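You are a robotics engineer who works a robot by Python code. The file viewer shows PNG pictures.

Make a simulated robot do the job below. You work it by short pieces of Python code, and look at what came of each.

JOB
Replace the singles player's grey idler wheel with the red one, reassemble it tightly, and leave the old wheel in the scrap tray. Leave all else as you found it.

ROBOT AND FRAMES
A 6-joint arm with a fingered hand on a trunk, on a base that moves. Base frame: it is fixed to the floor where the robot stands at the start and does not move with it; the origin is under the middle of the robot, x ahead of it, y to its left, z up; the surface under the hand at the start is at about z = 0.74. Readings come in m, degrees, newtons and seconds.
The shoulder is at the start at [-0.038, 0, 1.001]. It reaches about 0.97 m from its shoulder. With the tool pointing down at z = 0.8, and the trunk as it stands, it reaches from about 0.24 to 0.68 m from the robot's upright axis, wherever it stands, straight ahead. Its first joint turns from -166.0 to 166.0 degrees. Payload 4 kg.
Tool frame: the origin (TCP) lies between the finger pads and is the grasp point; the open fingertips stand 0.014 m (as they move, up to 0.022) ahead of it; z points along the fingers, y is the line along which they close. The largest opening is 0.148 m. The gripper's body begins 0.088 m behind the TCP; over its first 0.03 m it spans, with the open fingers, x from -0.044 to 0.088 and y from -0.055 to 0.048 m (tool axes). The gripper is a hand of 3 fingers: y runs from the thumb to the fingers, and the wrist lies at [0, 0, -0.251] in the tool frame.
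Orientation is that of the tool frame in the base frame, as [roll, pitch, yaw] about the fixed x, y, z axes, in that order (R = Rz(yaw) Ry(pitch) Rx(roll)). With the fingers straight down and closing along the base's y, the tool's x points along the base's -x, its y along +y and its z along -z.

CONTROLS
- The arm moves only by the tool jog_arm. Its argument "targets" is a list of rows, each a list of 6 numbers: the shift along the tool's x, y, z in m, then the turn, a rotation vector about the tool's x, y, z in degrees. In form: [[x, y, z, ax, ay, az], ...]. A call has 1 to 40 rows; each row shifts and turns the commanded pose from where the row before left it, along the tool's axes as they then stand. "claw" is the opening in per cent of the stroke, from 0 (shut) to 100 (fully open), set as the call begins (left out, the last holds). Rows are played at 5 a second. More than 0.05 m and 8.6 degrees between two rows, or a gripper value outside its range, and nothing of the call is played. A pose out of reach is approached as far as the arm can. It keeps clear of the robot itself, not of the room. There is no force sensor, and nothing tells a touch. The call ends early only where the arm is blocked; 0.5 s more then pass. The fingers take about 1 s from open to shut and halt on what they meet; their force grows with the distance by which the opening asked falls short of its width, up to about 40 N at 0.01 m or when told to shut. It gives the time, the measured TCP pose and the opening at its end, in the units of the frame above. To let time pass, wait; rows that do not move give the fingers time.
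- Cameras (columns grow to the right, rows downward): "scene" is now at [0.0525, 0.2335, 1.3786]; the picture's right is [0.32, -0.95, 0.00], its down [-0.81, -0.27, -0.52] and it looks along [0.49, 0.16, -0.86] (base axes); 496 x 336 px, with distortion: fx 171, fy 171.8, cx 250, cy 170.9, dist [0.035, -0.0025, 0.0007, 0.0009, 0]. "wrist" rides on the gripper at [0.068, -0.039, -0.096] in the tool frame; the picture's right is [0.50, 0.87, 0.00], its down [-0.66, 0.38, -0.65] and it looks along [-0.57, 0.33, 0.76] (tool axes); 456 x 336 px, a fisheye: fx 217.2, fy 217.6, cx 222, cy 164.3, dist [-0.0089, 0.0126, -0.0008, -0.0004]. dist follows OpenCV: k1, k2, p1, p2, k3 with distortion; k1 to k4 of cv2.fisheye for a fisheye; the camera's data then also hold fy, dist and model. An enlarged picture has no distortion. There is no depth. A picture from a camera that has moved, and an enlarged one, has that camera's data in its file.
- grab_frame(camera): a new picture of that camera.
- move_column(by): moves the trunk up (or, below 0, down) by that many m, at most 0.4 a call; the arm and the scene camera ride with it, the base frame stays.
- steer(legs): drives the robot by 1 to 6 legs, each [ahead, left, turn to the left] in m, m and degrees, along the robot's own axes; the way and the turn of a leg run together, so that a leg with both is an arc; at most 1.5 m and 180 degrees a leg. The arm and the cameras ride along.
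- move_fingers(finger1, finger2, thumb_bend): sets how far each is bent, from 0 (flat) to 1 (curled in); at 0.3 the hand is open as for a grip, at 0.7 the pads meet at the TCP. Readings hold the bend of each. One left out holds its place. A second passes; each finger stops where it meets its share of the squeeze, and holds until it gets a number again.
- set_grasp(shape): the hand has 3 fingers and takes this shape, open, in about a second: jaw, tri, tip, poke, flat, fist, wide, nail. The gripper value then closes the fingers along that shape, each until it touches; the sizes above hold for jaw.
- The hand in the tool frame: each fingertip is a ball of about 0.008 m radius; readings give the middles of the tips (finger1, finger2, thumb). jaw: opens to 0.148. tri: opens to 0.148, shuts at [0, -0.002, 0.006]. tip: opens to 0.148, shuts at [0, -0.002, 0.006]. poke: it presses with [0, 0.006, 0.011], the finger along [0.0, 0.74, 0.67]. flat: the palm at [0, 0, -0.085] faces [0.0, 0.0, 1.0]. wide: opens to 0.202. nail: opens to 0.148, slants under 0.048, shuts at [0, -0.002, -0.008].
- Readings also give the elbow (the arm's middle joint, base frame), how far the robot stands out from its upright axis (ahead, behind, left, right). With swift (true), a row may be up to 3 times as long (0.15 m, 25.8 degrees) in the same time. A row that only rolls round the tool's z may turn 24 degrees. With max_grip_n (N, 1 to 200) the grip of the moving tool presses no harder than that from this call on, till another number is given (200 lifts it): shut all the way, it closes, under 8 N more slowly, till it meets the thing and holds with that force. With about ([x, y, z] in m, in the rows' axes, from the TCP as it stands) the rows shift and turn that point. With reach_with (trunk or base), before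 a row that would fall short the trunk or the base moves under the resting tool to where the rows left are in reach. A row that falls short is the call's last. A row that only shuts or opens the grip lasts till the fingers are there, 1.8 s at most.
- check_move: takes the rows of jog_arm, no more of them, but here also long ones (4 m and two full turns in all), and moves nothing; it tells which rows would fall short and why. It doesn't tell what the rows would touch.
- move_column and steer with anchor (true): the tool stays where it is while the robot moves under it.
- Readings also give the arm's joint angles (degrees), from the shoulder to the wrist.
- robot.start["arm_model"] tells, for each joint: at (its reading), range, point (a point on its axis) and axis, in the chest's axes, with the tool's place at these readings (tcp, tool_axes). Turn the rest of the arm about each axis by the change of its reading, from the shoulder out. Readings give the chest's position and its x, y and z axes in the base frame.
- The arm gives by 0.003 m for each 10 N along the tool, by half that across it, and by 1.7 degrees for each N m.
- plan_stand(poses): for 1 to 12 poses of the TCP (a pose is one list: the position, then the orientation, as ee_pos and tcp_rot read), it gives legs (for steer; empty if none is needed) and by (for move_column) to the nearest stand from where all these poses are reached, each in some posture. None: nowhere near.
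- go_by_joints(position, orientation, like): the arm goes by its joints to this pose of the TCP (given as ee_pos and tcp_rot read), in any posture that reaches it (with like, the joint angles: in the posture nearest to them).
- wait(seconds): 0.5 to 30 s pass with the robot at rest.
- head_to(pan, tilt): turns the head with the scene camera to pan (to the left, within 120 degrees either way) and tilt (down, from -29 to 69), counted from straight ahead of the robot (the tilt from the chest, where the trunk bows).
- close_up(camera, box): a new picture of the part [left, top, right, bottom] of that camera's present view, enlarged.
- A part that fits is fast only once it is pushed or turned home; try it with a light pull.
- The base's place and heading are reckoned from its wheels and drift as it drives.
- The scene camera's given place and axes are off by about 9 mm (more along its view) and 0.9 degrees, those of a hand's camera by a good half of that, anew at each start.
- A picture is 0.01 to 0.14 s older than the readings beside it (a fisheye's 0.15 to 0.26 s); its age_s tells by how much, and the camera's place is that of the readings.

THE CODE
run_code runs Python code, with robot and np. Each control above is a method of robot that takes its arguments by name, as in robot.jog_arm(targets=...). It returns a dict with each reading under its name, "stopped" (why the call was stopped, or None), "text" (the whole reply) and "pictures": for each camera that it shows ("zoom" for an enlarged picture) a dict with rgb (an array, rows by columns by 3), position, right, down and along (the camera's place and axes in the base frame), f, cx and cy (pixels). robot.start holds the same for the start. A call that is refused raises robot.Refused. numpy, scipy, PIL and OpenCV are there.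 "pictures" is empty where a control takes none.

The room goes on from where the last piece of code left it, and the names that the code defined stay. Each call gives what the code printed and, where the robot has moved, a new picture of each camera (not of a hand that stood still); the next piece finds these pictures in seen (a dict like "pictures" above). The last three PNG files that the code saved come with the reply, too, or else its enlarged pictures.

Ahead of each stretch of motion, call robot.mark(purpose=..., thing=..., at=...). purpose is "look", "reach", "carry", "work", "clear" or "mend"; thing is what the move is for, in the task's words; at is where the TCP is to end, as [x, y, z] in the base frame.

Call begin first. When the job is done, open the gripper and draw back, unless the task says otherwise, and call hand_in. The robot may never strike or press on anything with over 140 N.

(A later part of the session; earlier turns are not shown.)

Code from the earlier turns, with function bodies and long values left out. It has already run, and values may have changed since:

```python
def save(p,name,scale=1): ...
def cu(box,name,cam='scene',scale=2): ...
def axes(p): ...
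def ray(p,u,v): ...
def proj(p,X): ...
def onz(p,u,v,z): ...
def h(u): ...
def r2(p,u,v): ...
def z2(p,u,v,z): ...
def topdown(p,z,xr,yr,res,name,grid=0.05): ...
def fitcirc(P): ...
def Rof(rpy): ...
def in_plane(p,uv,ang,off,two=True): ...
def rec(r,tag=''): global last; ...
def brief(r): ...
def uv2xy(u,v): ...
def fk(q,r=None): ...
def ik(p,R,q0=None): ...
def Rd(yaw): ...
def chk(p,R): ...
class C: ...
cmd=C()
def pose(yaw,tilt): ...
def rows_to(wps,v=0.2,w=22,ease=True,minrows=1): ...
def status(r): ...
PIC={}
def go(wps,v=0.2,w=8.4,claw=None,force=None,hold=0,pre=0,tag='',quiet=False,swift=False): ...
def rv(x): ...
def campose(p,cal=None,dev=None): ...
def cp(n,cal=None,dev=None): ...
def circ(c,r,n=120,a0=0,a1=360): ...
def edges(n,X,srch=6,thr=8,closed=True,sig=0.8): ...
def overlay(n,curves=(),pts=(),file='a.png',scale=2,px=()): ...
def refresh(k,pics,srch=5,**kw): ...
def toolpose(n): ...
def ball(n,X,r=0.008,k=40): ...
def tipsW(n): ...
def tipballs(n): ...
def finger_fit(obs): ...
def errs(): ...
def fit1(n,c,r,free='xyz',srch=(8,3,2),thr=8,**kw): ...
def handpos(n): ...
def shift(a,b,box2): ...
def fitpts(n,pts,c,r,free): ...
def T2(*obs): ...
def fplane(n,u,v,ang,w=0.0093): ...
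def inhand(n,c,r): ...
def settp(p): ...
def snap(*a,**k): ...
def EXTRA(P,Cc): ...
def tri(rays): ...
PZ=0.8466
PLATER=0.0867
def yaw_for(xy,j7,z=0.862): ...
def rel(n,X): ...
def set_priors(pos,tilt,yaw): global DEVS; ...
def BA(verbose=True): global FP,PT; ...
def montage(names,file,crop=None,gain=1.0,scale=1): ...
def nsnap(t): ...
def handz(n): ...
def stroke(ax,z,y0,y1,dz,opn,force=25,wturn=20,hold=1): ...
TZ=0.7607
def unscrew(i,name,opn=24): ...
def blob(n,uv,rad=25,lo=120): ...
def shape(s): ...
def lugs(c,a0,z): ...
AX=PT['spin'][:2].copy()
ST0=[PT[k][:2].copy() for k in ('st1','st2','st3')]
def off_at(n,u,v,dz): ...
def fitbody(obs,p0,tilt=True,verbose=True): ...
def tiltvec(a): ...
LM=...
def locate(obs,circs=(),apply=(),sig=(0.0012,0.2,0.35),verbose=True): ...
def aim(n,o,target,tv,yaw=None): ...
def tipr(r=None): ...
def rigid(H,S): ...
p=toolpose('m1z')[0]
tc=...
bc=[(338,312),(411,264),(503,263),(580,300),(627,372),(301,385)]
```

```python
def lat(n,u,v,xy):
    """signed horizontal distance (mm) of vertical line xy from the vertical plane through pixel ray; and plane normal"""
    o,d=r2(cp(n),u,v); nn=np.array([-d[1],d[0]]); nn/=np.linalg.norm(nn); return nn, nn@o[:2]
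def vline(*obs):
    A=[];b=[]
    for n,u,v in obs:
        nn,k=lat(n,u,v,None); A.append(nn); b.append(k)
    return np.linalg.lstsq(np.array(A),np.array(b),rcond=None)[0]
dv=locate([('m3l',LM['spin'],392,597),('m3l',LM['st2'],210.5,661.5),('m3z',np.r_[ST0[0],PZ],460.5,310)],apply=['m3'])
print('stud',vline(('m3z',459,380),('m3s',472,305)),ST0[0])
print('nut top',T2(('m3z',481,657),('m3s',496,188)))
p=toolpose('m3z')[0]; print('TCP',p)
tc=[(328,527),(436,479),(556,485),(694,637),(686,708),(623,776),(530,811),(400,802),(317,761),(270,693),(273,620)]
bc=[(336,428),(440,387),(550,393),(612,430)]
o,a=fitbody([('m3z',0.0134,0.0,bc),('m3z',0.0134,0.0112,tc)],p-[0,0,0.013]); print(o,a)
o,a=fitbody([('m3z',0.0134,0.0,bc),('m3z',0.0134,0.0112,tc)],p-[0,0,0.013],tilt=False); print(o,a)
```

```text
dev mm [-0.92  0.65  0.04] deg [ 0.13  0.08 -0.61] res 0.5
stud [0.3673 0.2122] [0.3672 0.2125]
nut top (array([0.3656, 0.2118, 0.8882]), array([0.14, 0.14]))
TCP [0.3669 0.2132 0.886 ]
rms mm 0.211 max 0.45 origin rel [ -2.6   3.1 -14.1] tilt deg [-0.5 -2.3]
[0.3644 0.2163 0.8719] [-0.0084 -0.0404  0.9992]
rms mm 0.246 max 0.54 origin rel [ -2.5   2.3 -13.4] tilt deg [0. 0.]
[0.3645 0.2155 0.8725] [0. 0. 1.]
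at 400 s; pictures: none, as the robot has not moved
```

```python
print(z2(cp('m3s'),471,343,PZ), z2(cp('m3s'),496,188,0.8837), z2(cp('m3z'),481,657,0.8837))
sc=[(410,175),(432,142),(470,125),(510,119),(550,136),(575,165),(581,197),(558,245),(527,258),(484,261),(444,247),(414,210)]
print(fitpts('m3s',sc,[0.366,0.213,0.8837],0.0134,'xyr'))
print(fitpts('m3z',tc,[0.366,0.213,0.8837],0.0134,'xyr'), fitpts('m3z',tc,[0.366,0.213,0.8882],0.0134,'xyr'))
overlay('m3s',curves=[circ([*AX,PZ],PLATER,n=300),circ([0.3669,0.2132,0.8837],0.0134,n=60)],pts=[LM['st1'],np.r_[ST0[0],PZ],np.r_[ST0[0],0.8837],LM['motor']],file='a.png')
overlay('m3z',curves=[circ([*AX,PZ],PLATER,n=300),circ([0.3669,0.2132,0.8837],0.0134,n=60)],pts=[LM['st1'],np.r_[ST0[0],PZ],np.r_[ST0[0],0.8837]],file='b.png')
print(last['fingertips'], PIC['m3z']['age_s'] if 'age_s' in PIC['m3z'] else None)
```

```text
[0.3658 0.2122 0.8466] [0.3684 0.2103 0.8837] [0.3645 0.2152 0.8837]
(array([0.368 , 0.2104, 0.8837, 0.013 ]), array([ 0.05, -0.19, -0.43,  0.54,  0.26, -0.08, -0.38,  0.14, -0.12,  0.06,  0.22, -0.07]))
(array([0.3644, 0.2153, 0.8837, 0.0135]), array([-0.04,  0.07,  0.12, -0.22,  0.16,  0.06, -0.1 , -0.15,  0.24,  0.2 , -0.33])) (array([0.3656, 0.2119, 0.8882, 0.0129]), array([-0.04,  0.07,  0.11, -0.21,  0.16,  0.05, -0.09, -0.15,  0.23,  0.2 , -0.32]))
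[[0.0167, 0.0101, 0.0063], [-0.0137, 0.0088, 0.005], [-0.0007, -0.0161, 0.0047]] 0.236
at 400 s; pictures: a.png, b.png
```

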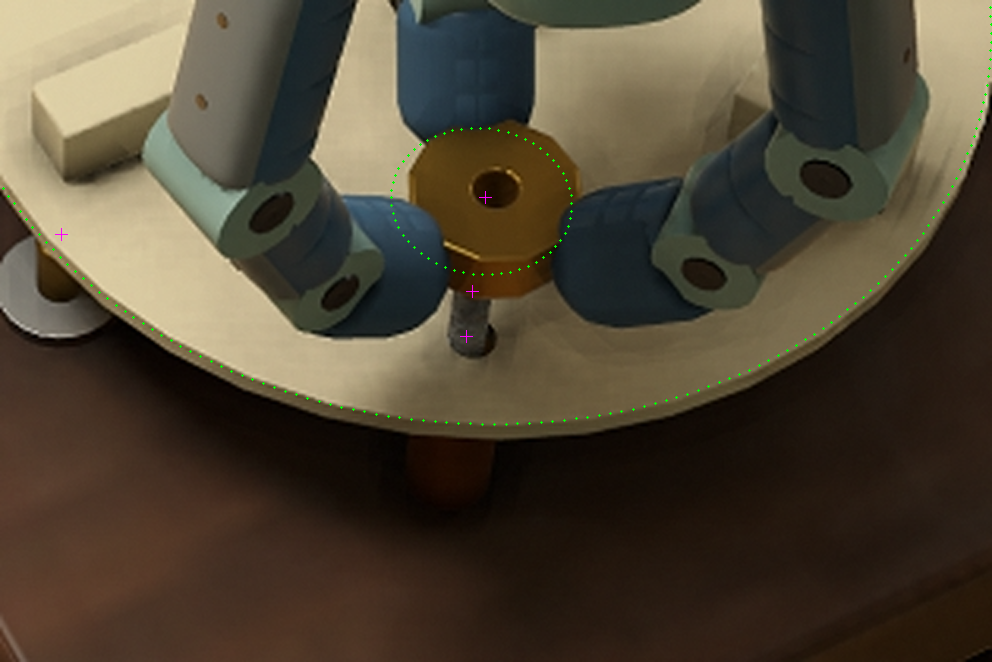

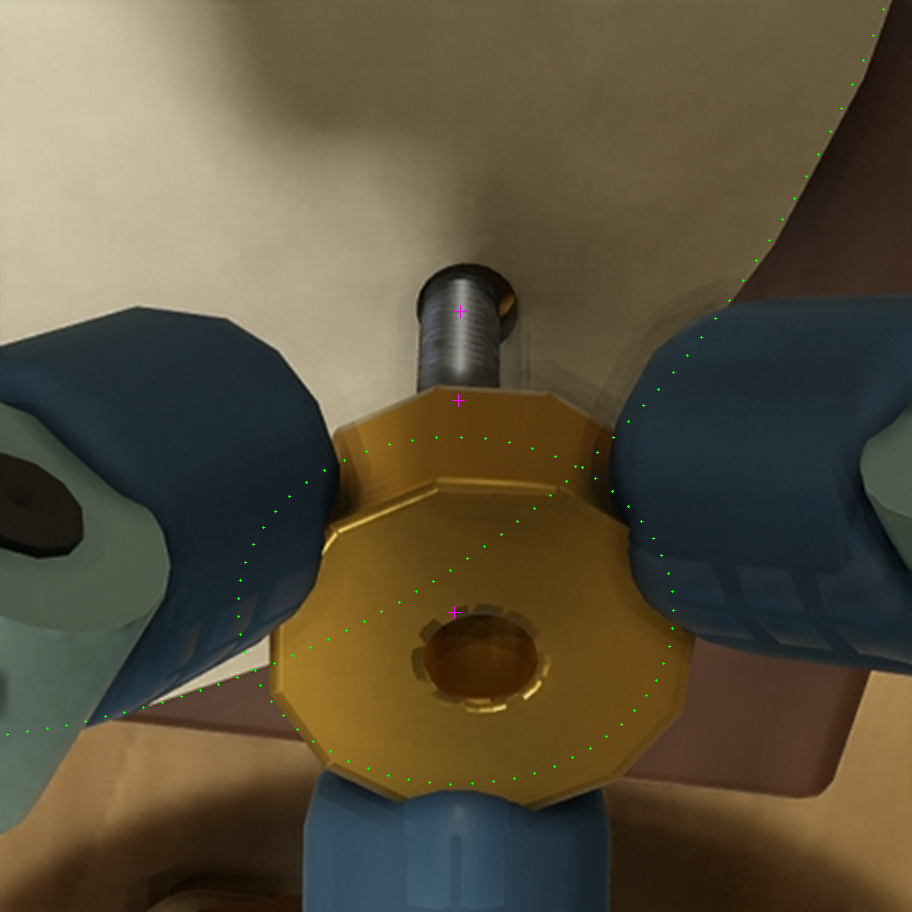

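```python
go([((0.3679,0.2143,0.8765),259.2)],v=0.015,hold=3)
snap('m4z','wrist',[175,90,265,180],'m4z.png'); snap('m4s','scene',[252,158,280,186],'m4s.png'); snap('m4l','wrist',[60,0,260,170],'m4l.png')
```

```text
t401.8 cmd [0.3679 0.2143 0.8765] yaw 259.2 err mm [ 0.3 -1.4  1.5] deg [ 0.   0.2 -0.1] w 0.0219 J7 -164.8 chest [-0.0655, 0.1775, 1.0075]
at 402 s; pictures: scene, wrist, m4z.png, m4s.png, m4l.png
```

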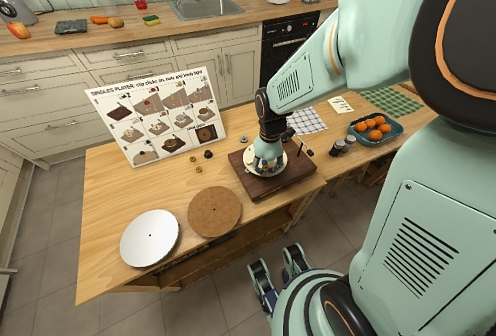

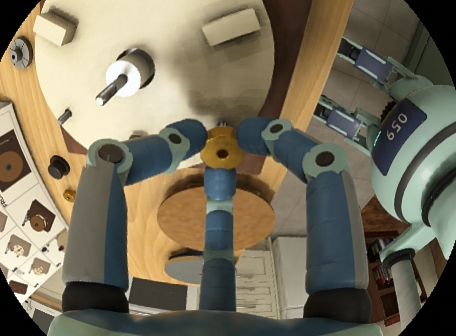

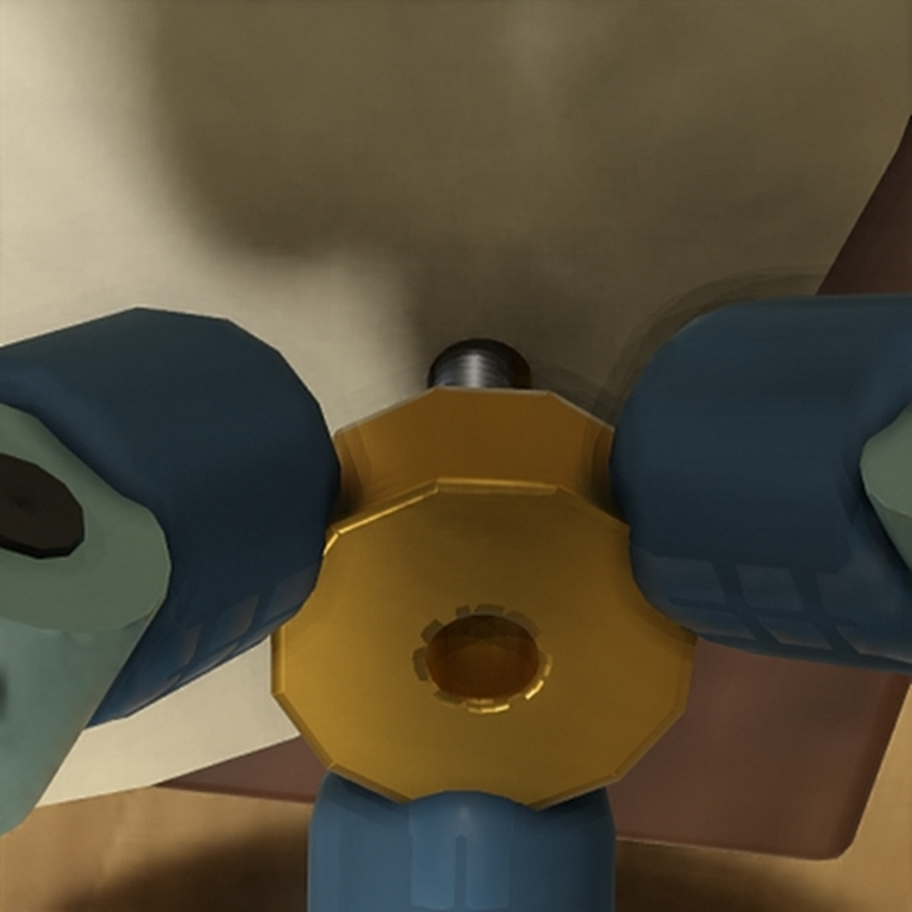

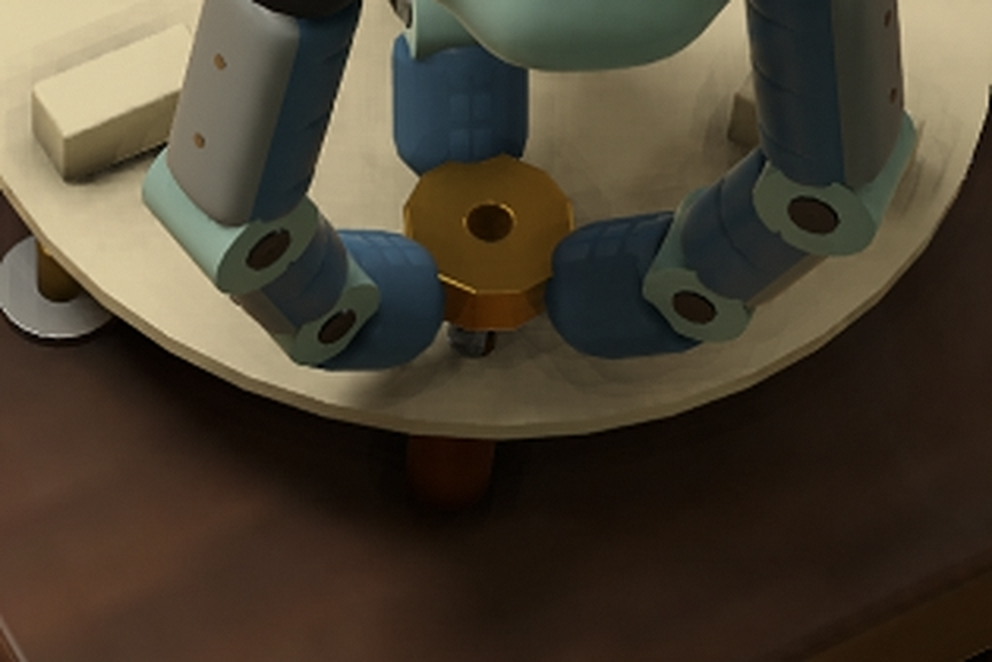

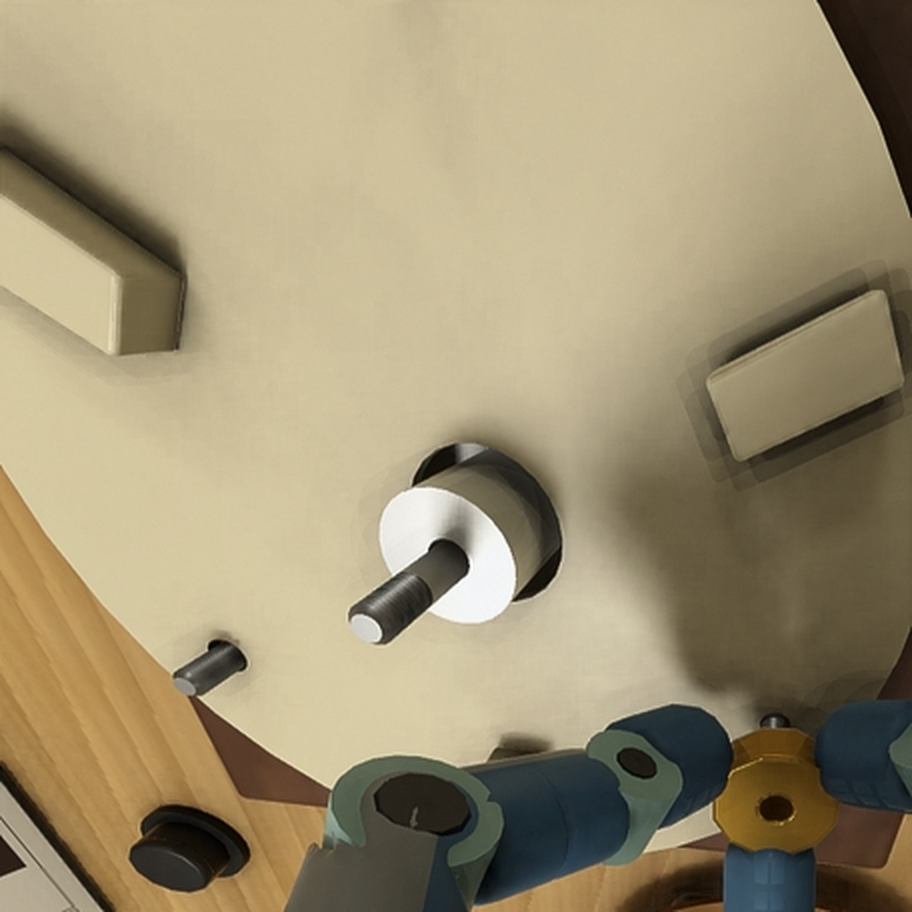

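```python
dv=locate([('m4l',LM['spin'],366,627),('m4l',LM['st2'],184,686),('m4z',np.r_[ST0[0],PZ],472.5,385)])
st=vline(('m4z',472.5,385),('m4s',468.5,338)); nt=vline(('m4z',482.5,657),('m4s',489.5,221))
print('stud',st,'nut',nt,(st-nt)*1e3, T2(('m4z',482.5,657),('m4s',489.5,221)), toolpose('m4z')[0])
```

```text
dev mm [-0.06  0.54 -1.2 ] deg [ 0.1   0.06 -0.72] res 0.4
stud [0.3673 0.212 ] nut [0.3667 0.2115] [0.606  0.5746] (array([0.3665, 0.2116, 0.8783]), array([0.11, 0.11])) [0.368  0.2131 0.8761]
at 402 s; pictures: none, as the robot has not moved
```

```python
go([((0.3684,0.2148,0.873),259.2),((0.3684,0.2148,0.8615),259.2)],v=[0.01,0.014],hold=3)
snap('m5z','wrist',[175,105,265,195],'m5z.png'); snap('m5s','scene',[252,158,280,186],'m5s.png'); print(last['fingertips'])
```

```text
t403.9 cmd [0.3684 0.2148 0.8615] yaw 259.2 err mm [ 0.4 -1.3  1.1] deg [ 0.   0.2 -0.1] w 0.0212 J7 -164.7 chest [-0.0655, 0.1775, 1.0075]
[[0.0167, 0.0101, 0.0063], [-0.0137, 0.0088, 0.005], [-0.0007, -0.0161, 0.0047]]
at 404 s; pictures: scene, wrist, m5z.png, m5s.png
```

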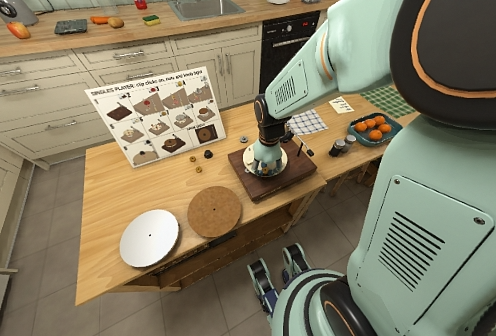

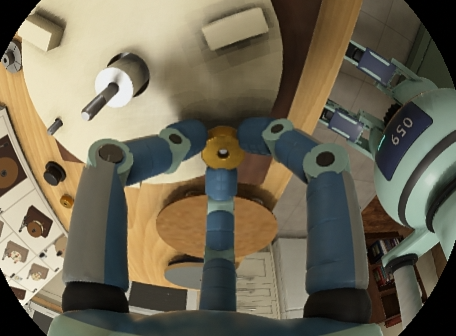

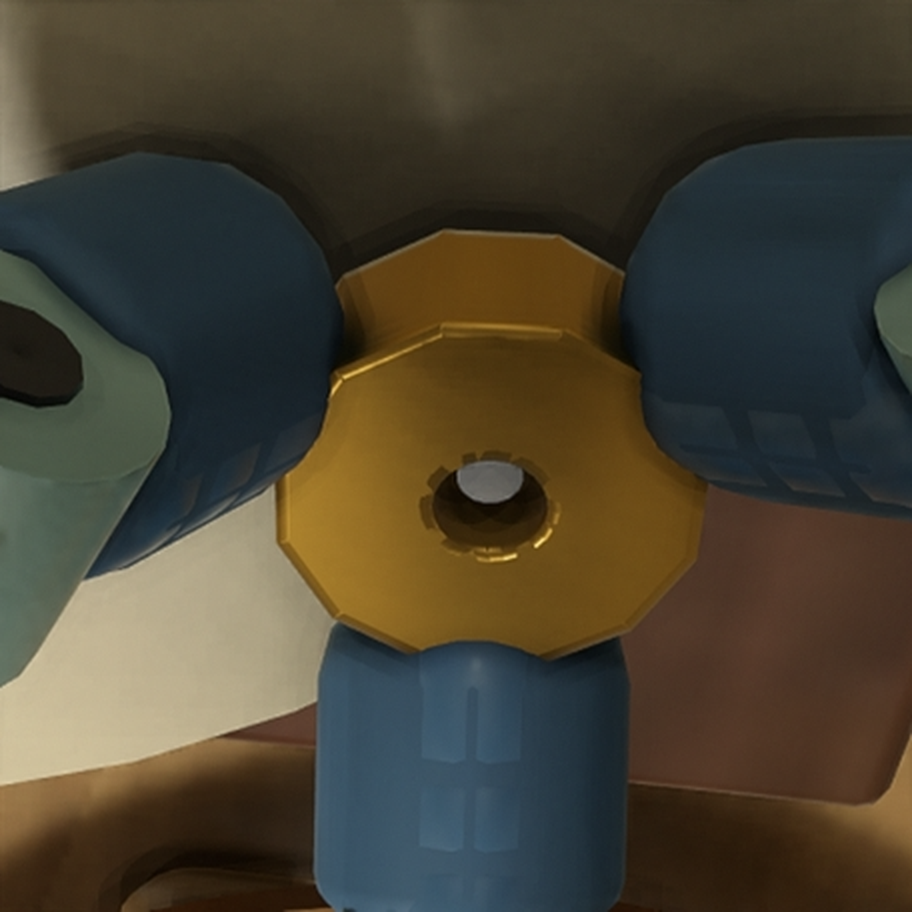

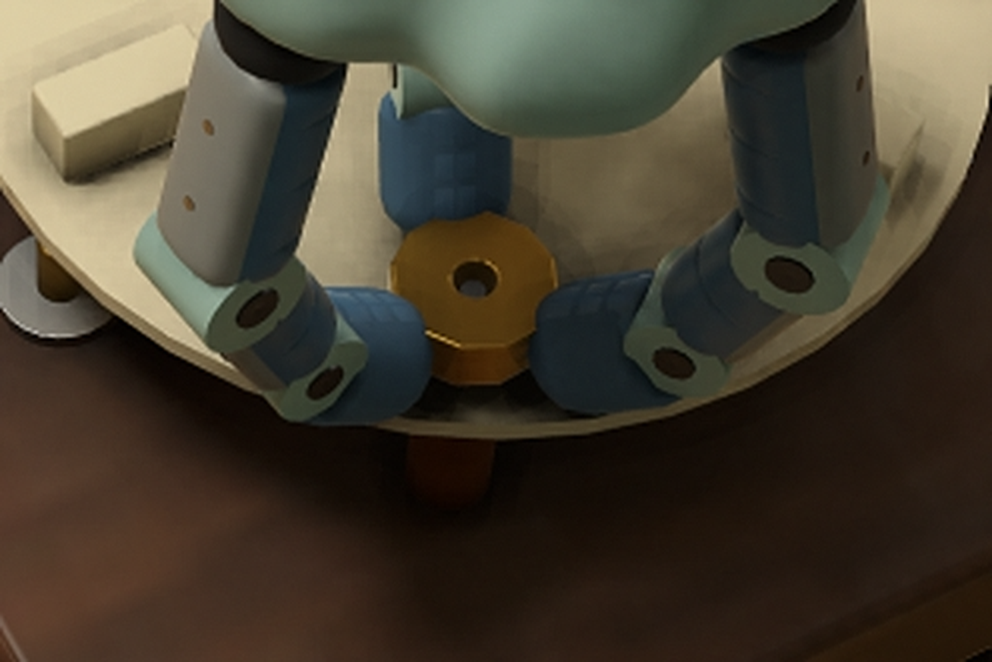

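```python
robot.mark(purpose='work',thing='first nut: screw on',at=[*ST0[0],0.8605])
go([((0.3672,0.2132,0.8605),199.2),((0.3670,0.2128,0.8596),-70.8)],w=20,swift=True,hold=2)
snap('m6z','wrist',[175,105,265,195],'m6z.png'); print(last['fingertips'])
```

```text
t407.8 cmd [0.367  0.2128 0.8596] yaw -70.8 err mm [2.1 0.8 2.5] deg [ 0.2 -0.2 -0.3] w 0.0212 J7 165.1 chest [-0.0653, 0.1778, 1.0075]
[[0.0152, 0.0099, 0.0062], [-0.0147, 0.0092, 0.0058], [-0.0007, -0.0161, 0.0047]]
at 408 s; pictures: scene, wrist, m6z.png
```

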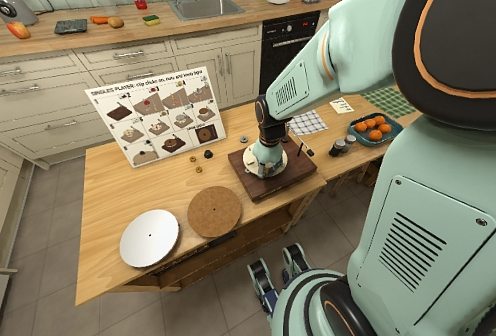

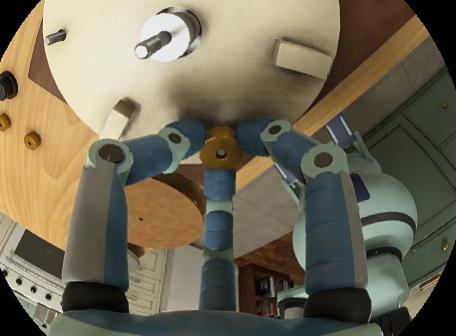

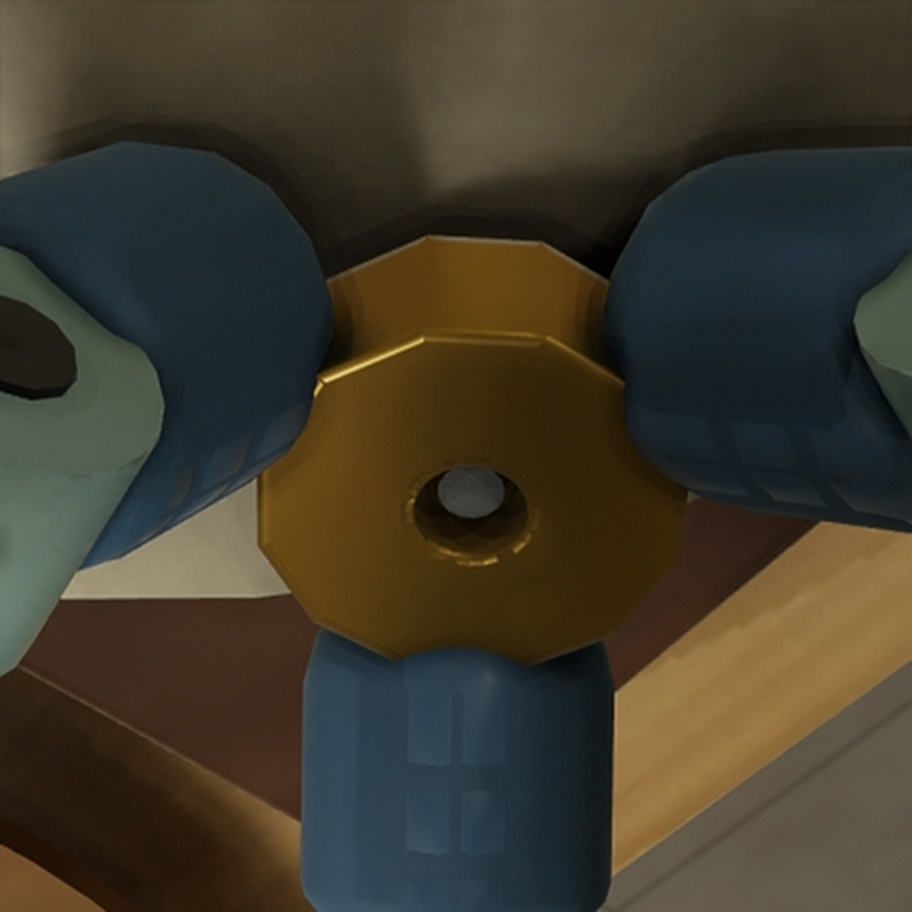

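```python
def screw(ax,z,y0,y1,dz,opn,force=18,wturn=22,hold=2):
    r1,e1=rows_to([((*ax,z),cmd.yaw)],0.02,8)
    go([((*ax,z),cmd.yaw),((*ax,z),cmd.yaw),((*ax,z),y0)],claw=opn,w=23.5,swift=True,quiet=True)
    go([],claw=0,force=force,hold=1,quiet=True)
    print('grip',last['ee_pos'],np.linalg.norm(np.array(last['fingertips'])[:,:2],axis=1).round(4))
    go([((*ax,z+dz),y1)],w=wturn,swift=True,hold=hold)
A0=(0.3668,0.2126)
screw(A0,0.8624,259.2,-70.8,-0.0012,23.5,force=16); snap('m7z','wrist',[175,105,265,195])
screw(A0,0.8616,259.2,-70.8,-0.0010,23.5,force=18); snap('m8z','wrist',[175,105,265,195])
montage(['m6z','m7z','m8z','a1z'],'a.png',crop=(110,90,360,350),gain=1.6,scale=1.9)
```

```text
grip [0.3676, 0.212, 0.8622] [0.0176 0.0196 0.0182]
t417.0 cmd [0.3668 0.2126 0.8612] yaw -70.8 err mm [ 1.3 -0.9  0.5] deg [-0.   0.1 -0.2] w 0.0217 J7 165.0 chest [-0.0656, 0.1772, 1.0075]
grip [0.3667, 0.2119, 0.8599] [0.0168 0.018  0.0181]
t426.1 cmd [0.3668 0.2126 0.8606] yaw -70.8 err mm [ 1.4 -1.  -0.9] deg [ 0.3  0.1 -0.4] w 0.0224 J7 164.5 chest [-0.0651, 0.1773, 1.0076]
at 426 s; pictures: scene, wrist, a.png
```

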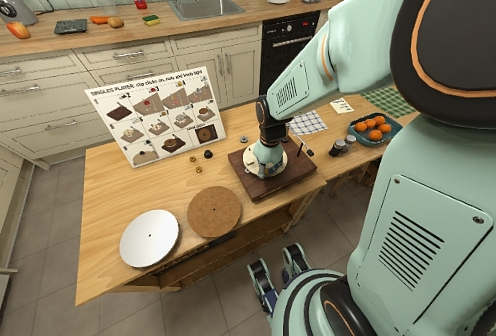

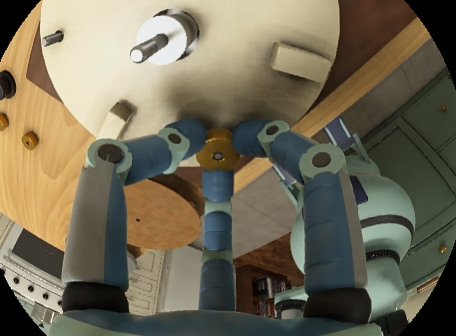

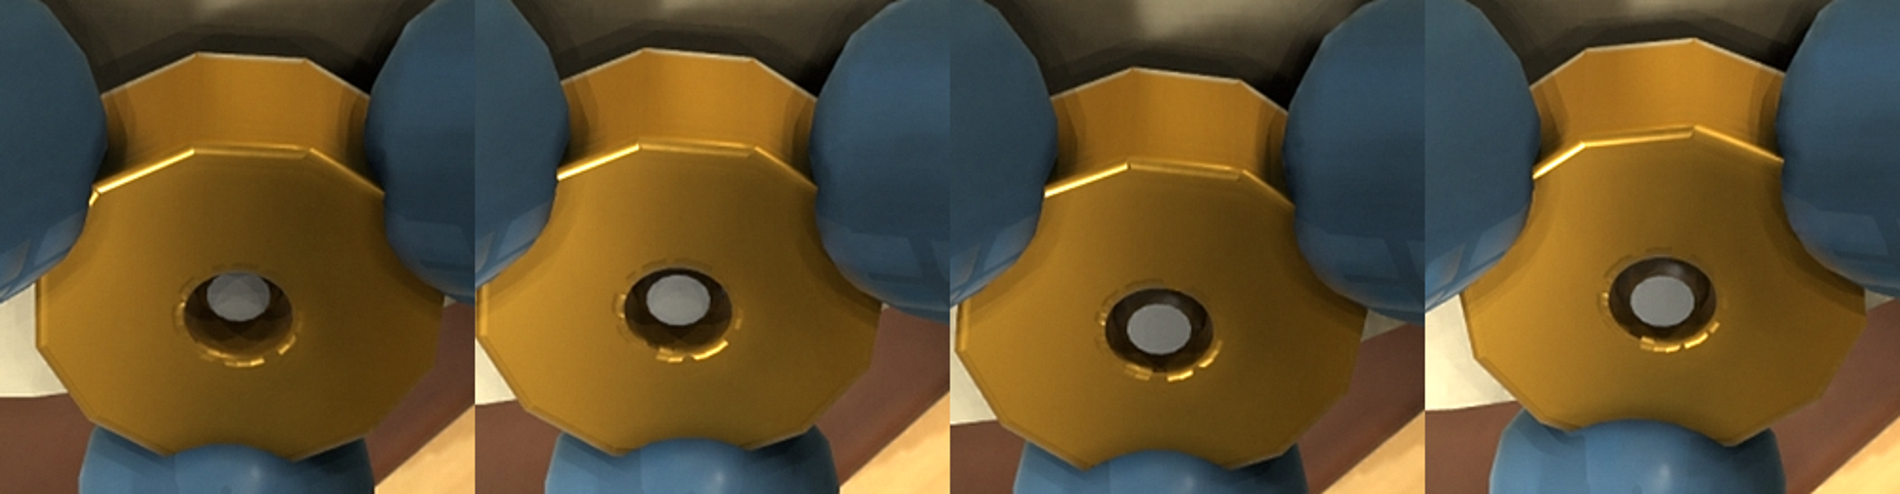

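```python
robot.mark(purpose='work',thing='first nut: tighten',at=[*ST0[0],0.8605])
snap('m8s','scene',[222,125,322,205])
screw(A0,0.8618,139.2,79.2,-0.0002,23.5,force=22,wturn=15); snap('n1z','wrist',[175,105,265,195])
go([((*A0,0.8615),49.2)],w=10,swift=True,hold=2); snap('n2z','wrist',[175,105,265,195]); print(last['fingertips'])
montage(['m8z','n1z','n2z','a1z'],'a.png',crop=(110,90,360,350),gain=1.4,scale=1.9)
```

```text
grip [0.3695, 0.2119, 0.861] [0.0177 0.0177 0.017 ]
t431.8 cmd [0.3668 0.2126 0.8616] yaw 79.2 err mm [ 2.7 -1.2 -0.5] deg [0.  0.1 0.1] w 0.0207 J7 14.4 chest [-0.0652, 0.1777, 1.0075]
t433.2 cmd [0.3668 0.2126 0.8615] yaw 49.2 err mm [ 0.7 -0.5  0.3] deg [ 0.1  0.3 -0.1] w 0.0208 J7 44.6 chest [-0.0653, 0.1775, 1.0076]
[[0.0151, 0.0075, 0.0058], [-0.0151, 0.0082, 0.0052], [0.0003, -0.0186, 0.0057]]
at 433 s; pictures: scene, wrist, a.png
```

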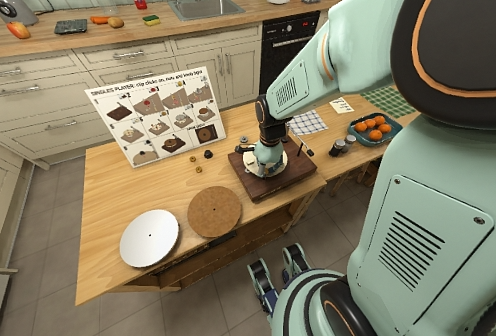

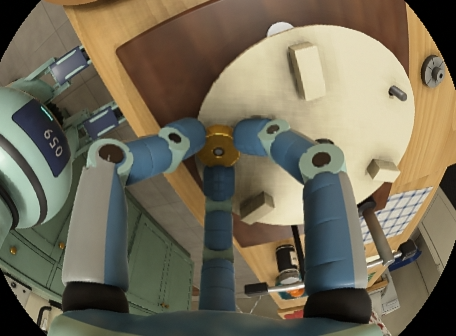

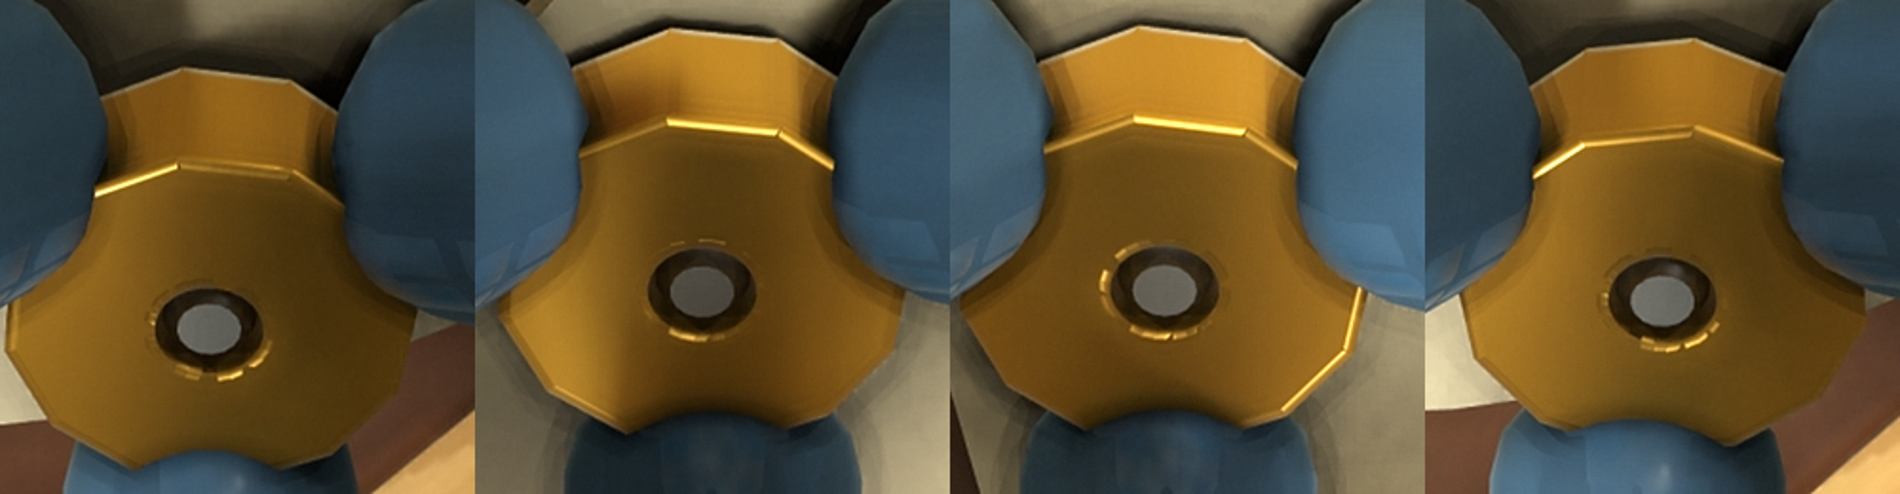

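```python
go([((*A0,0.8615),29.2)],w=7,swift=True,hold=2); snap('n3z','wrist',[175,105,265,195]); print(last['fingertips']); snap('n3s','scene',[222,125,322,205])
montage(['n2z','n3z'],'a.png',crop=(60,50,410,400),gain=1.4,scale=2.2)
print(shift('m8s','n3s',[130,230,330,600]))
```

```text
t434.7 cmd [0.3668 0.2126 0.8615] yaw 29.2 err mm [ 0.8 -0.9  0.3] deg [0.3 0.1 0.2] w 0.0208 J7 63.9 chest [-0.0654, 0.1775, 1.0075]
[[0.0153, 0.0081, 0.0052], [-0.0151, 0.0082, 0.0052], [0.0003, -0.0186, 0.0057]]
(array([ 0.14, -0.17], dtype=float32), 0.998)
at 435 s; pictures: scene, wrist, a.png
```

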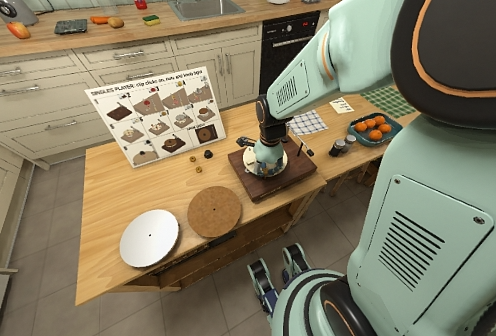

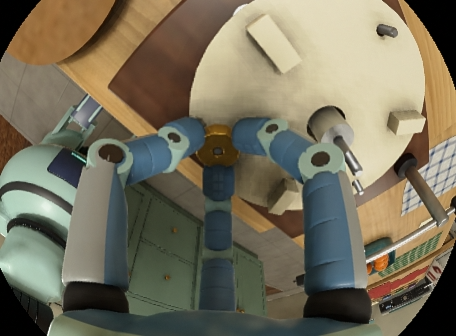

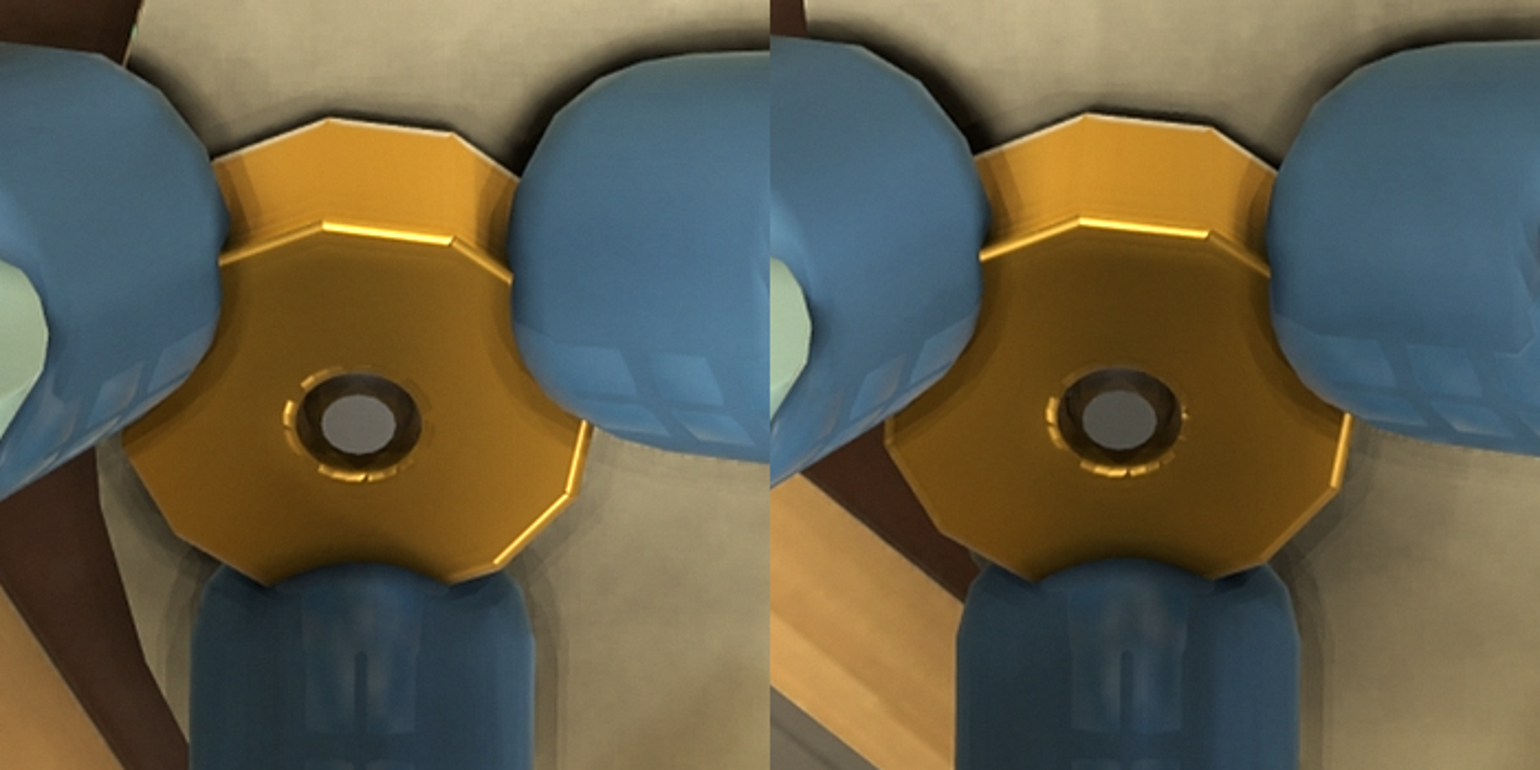

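```python
go([((*A0,0.8615),9.2)],w=7,swift=True,hold=2); snap('n4z','wrist',[175,105,265,195]); print(last['fingertips']); snap('n4s','scene',[222,125,322,205])
montage(['n3z','n4z'],'a.png',crop=(60,50,410,400),gain=1.4,scale=2.2)
print(shift('m8s','n4s',[130,230,330,600]),shift('m8s','n4s',[0,300,130,500]))
```

```text
t436.1 cmd [0.3668 0.2126 0.8615] yaw 9.2 err mm [ 0.3 -1.   0.4] deg [-0.1 -0.1 -0. ] w 0.0205 J7 84.9 chest [-0.0655, 0.1775, 1.0075]
[[0.0149, 0.0069, 0.0048], [-0.0151, 0.0082, 0.0052], [0.0003, -0.0186, 0.0057]]
(array([ 0.1 , -0.19], dtype=float32), 0.994) (array([ 0.14, -0.19], dtype=float32), 0.997)
at 436 s; pictures: scene, wrist, a.png
```

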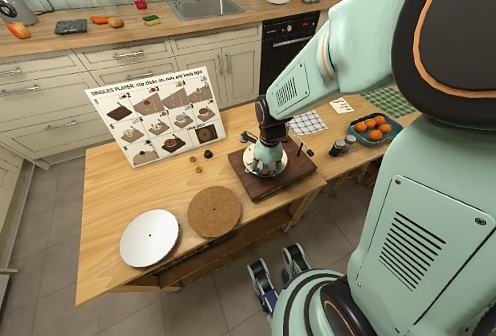

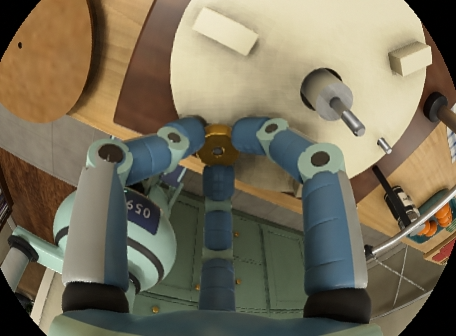

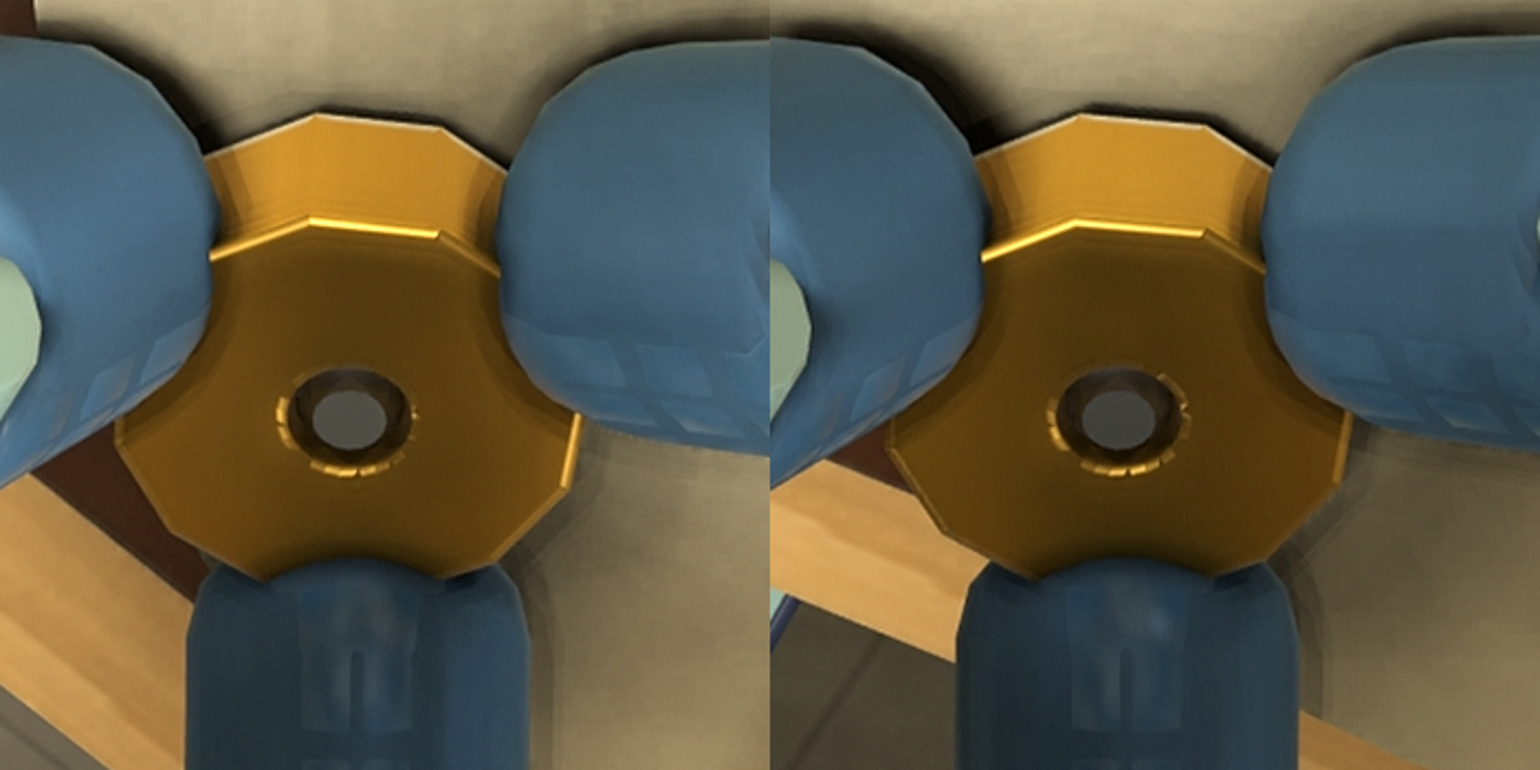

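```python
go([((*A0,0.8615),-10.8)],w=7,swift=True,hold=2); snap('n5z','wrist',[175,105,265,195]); print(last['fingertips']); snap('n5s','scene',[222,125,322,205])
montage(['n4z','n5z'],'a.png',crop=(60,50,410,400),gain=1.4,scale=2.2)
print(shift('m8s','n5s',[130,230,330,600]),shift('m8s','n5s',[0,300,130,500]))
```

```text
t437.2 cmd [0.3668 0.2126 0.8615] yaw -10.8 err mm [ 0.3 -0.4 -1. ] deg [ 0.   0.2 -0.2] w 0.0205 J7 104.9 chest [-0.0655, 0.1775, 1.0075]
[[0.0166, 0.0064, 0.0059], [-0.0139, 0.0082, 0.0052], [0.0003, -0.0186, 0.0057]]
(array([-0.04, -0.31], dtype=float32), 0.969) (array([ 0.14, -0.22], dtype=float32), 0.996)
at 437 s; pictures: scene, wrist, a.png
```

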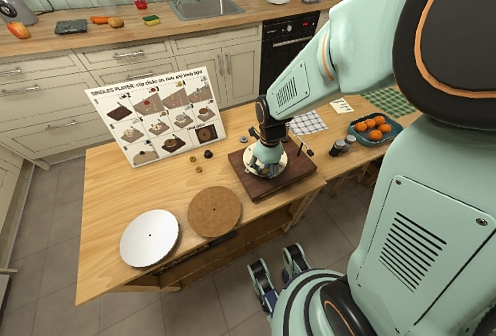

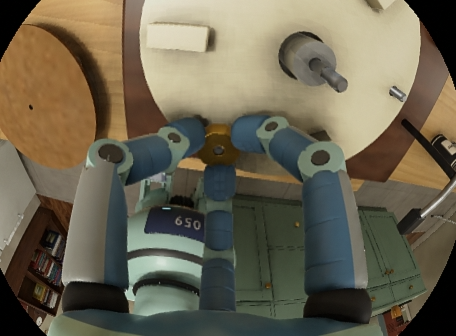

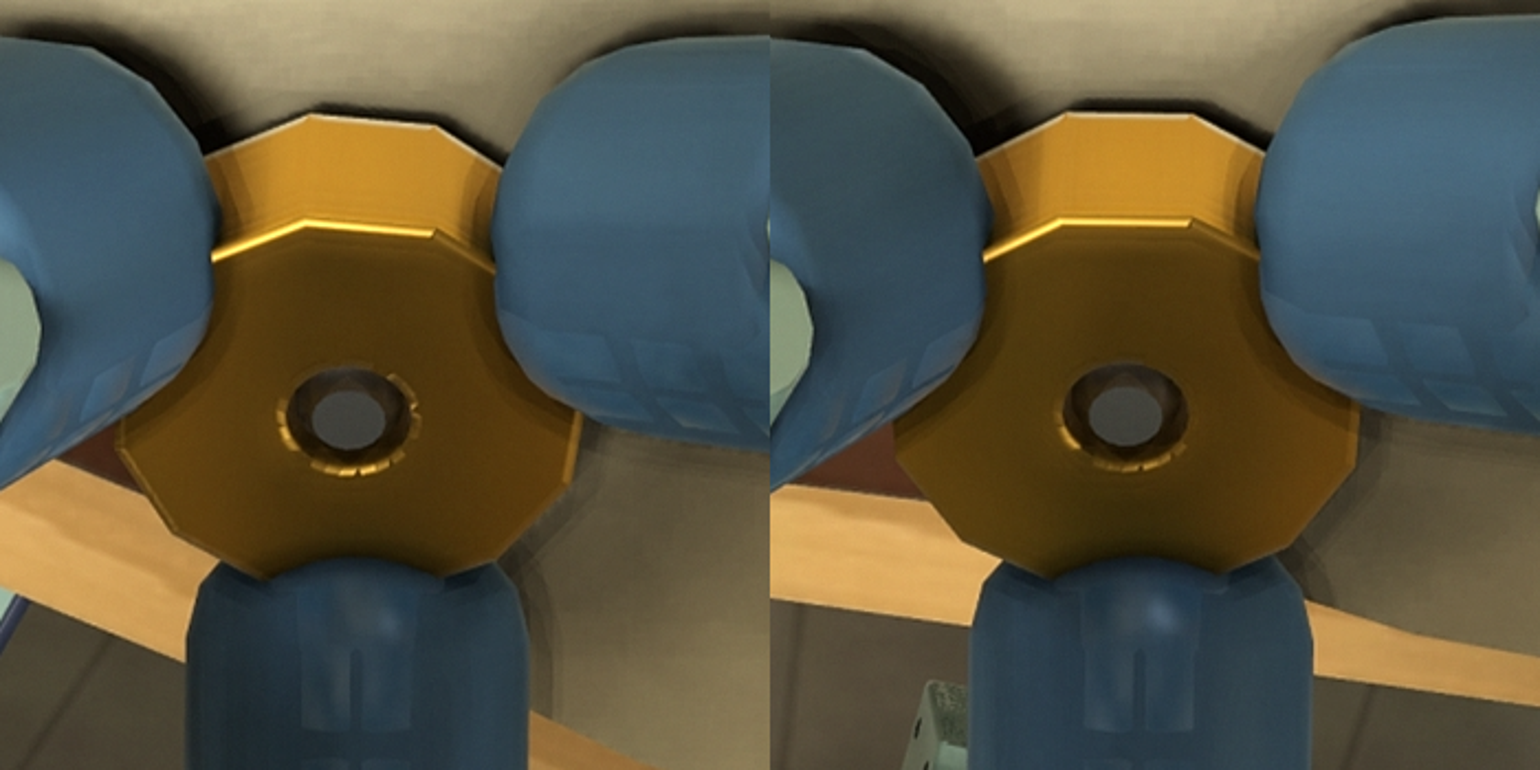

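```python
go([((*A0,0.8615),-30.8)],w=7,swift=True,hold=2); snap('n6z','wrist',[175,105,265,195]); print(last['fingertips']); snap('n6s','scene',[222,125,322,205])
montage(['n5z','n6z'],'a.png',crop=(60,50,410,400),gain=1.4,scale=2.2)
print(shift('m8s','n6s',[130,230,260,450]),shift('m8s','n6s',[0,300,130,500]),shift('m8s','n6s',[300,520,600,640]))
```

```text
t438.3 cmd [0.3668 0.2126 0.8615] yaw -30.8 err mm [ 0.  -0.3 -1. ] deg [-0.1  0.1  0.2] w 0.0197 J7 124.6 chest [-0.0649, 0.1762, 1.0066]
[[0.0174, 0.0056, 0.0059], [-0.0152, 0.0033, 0.0042], [-0.0007, -0.0178, 0.0051]]
(array([ 0.63, -0.38], dtype=float32), 0.996) (array([ 0.53, -0.48], dtype=float32), 0.995) (array([ 0.55, -0.63], dtype=float32), 0.986)
at 438 s; pictures: scene, wrist, a.png
```

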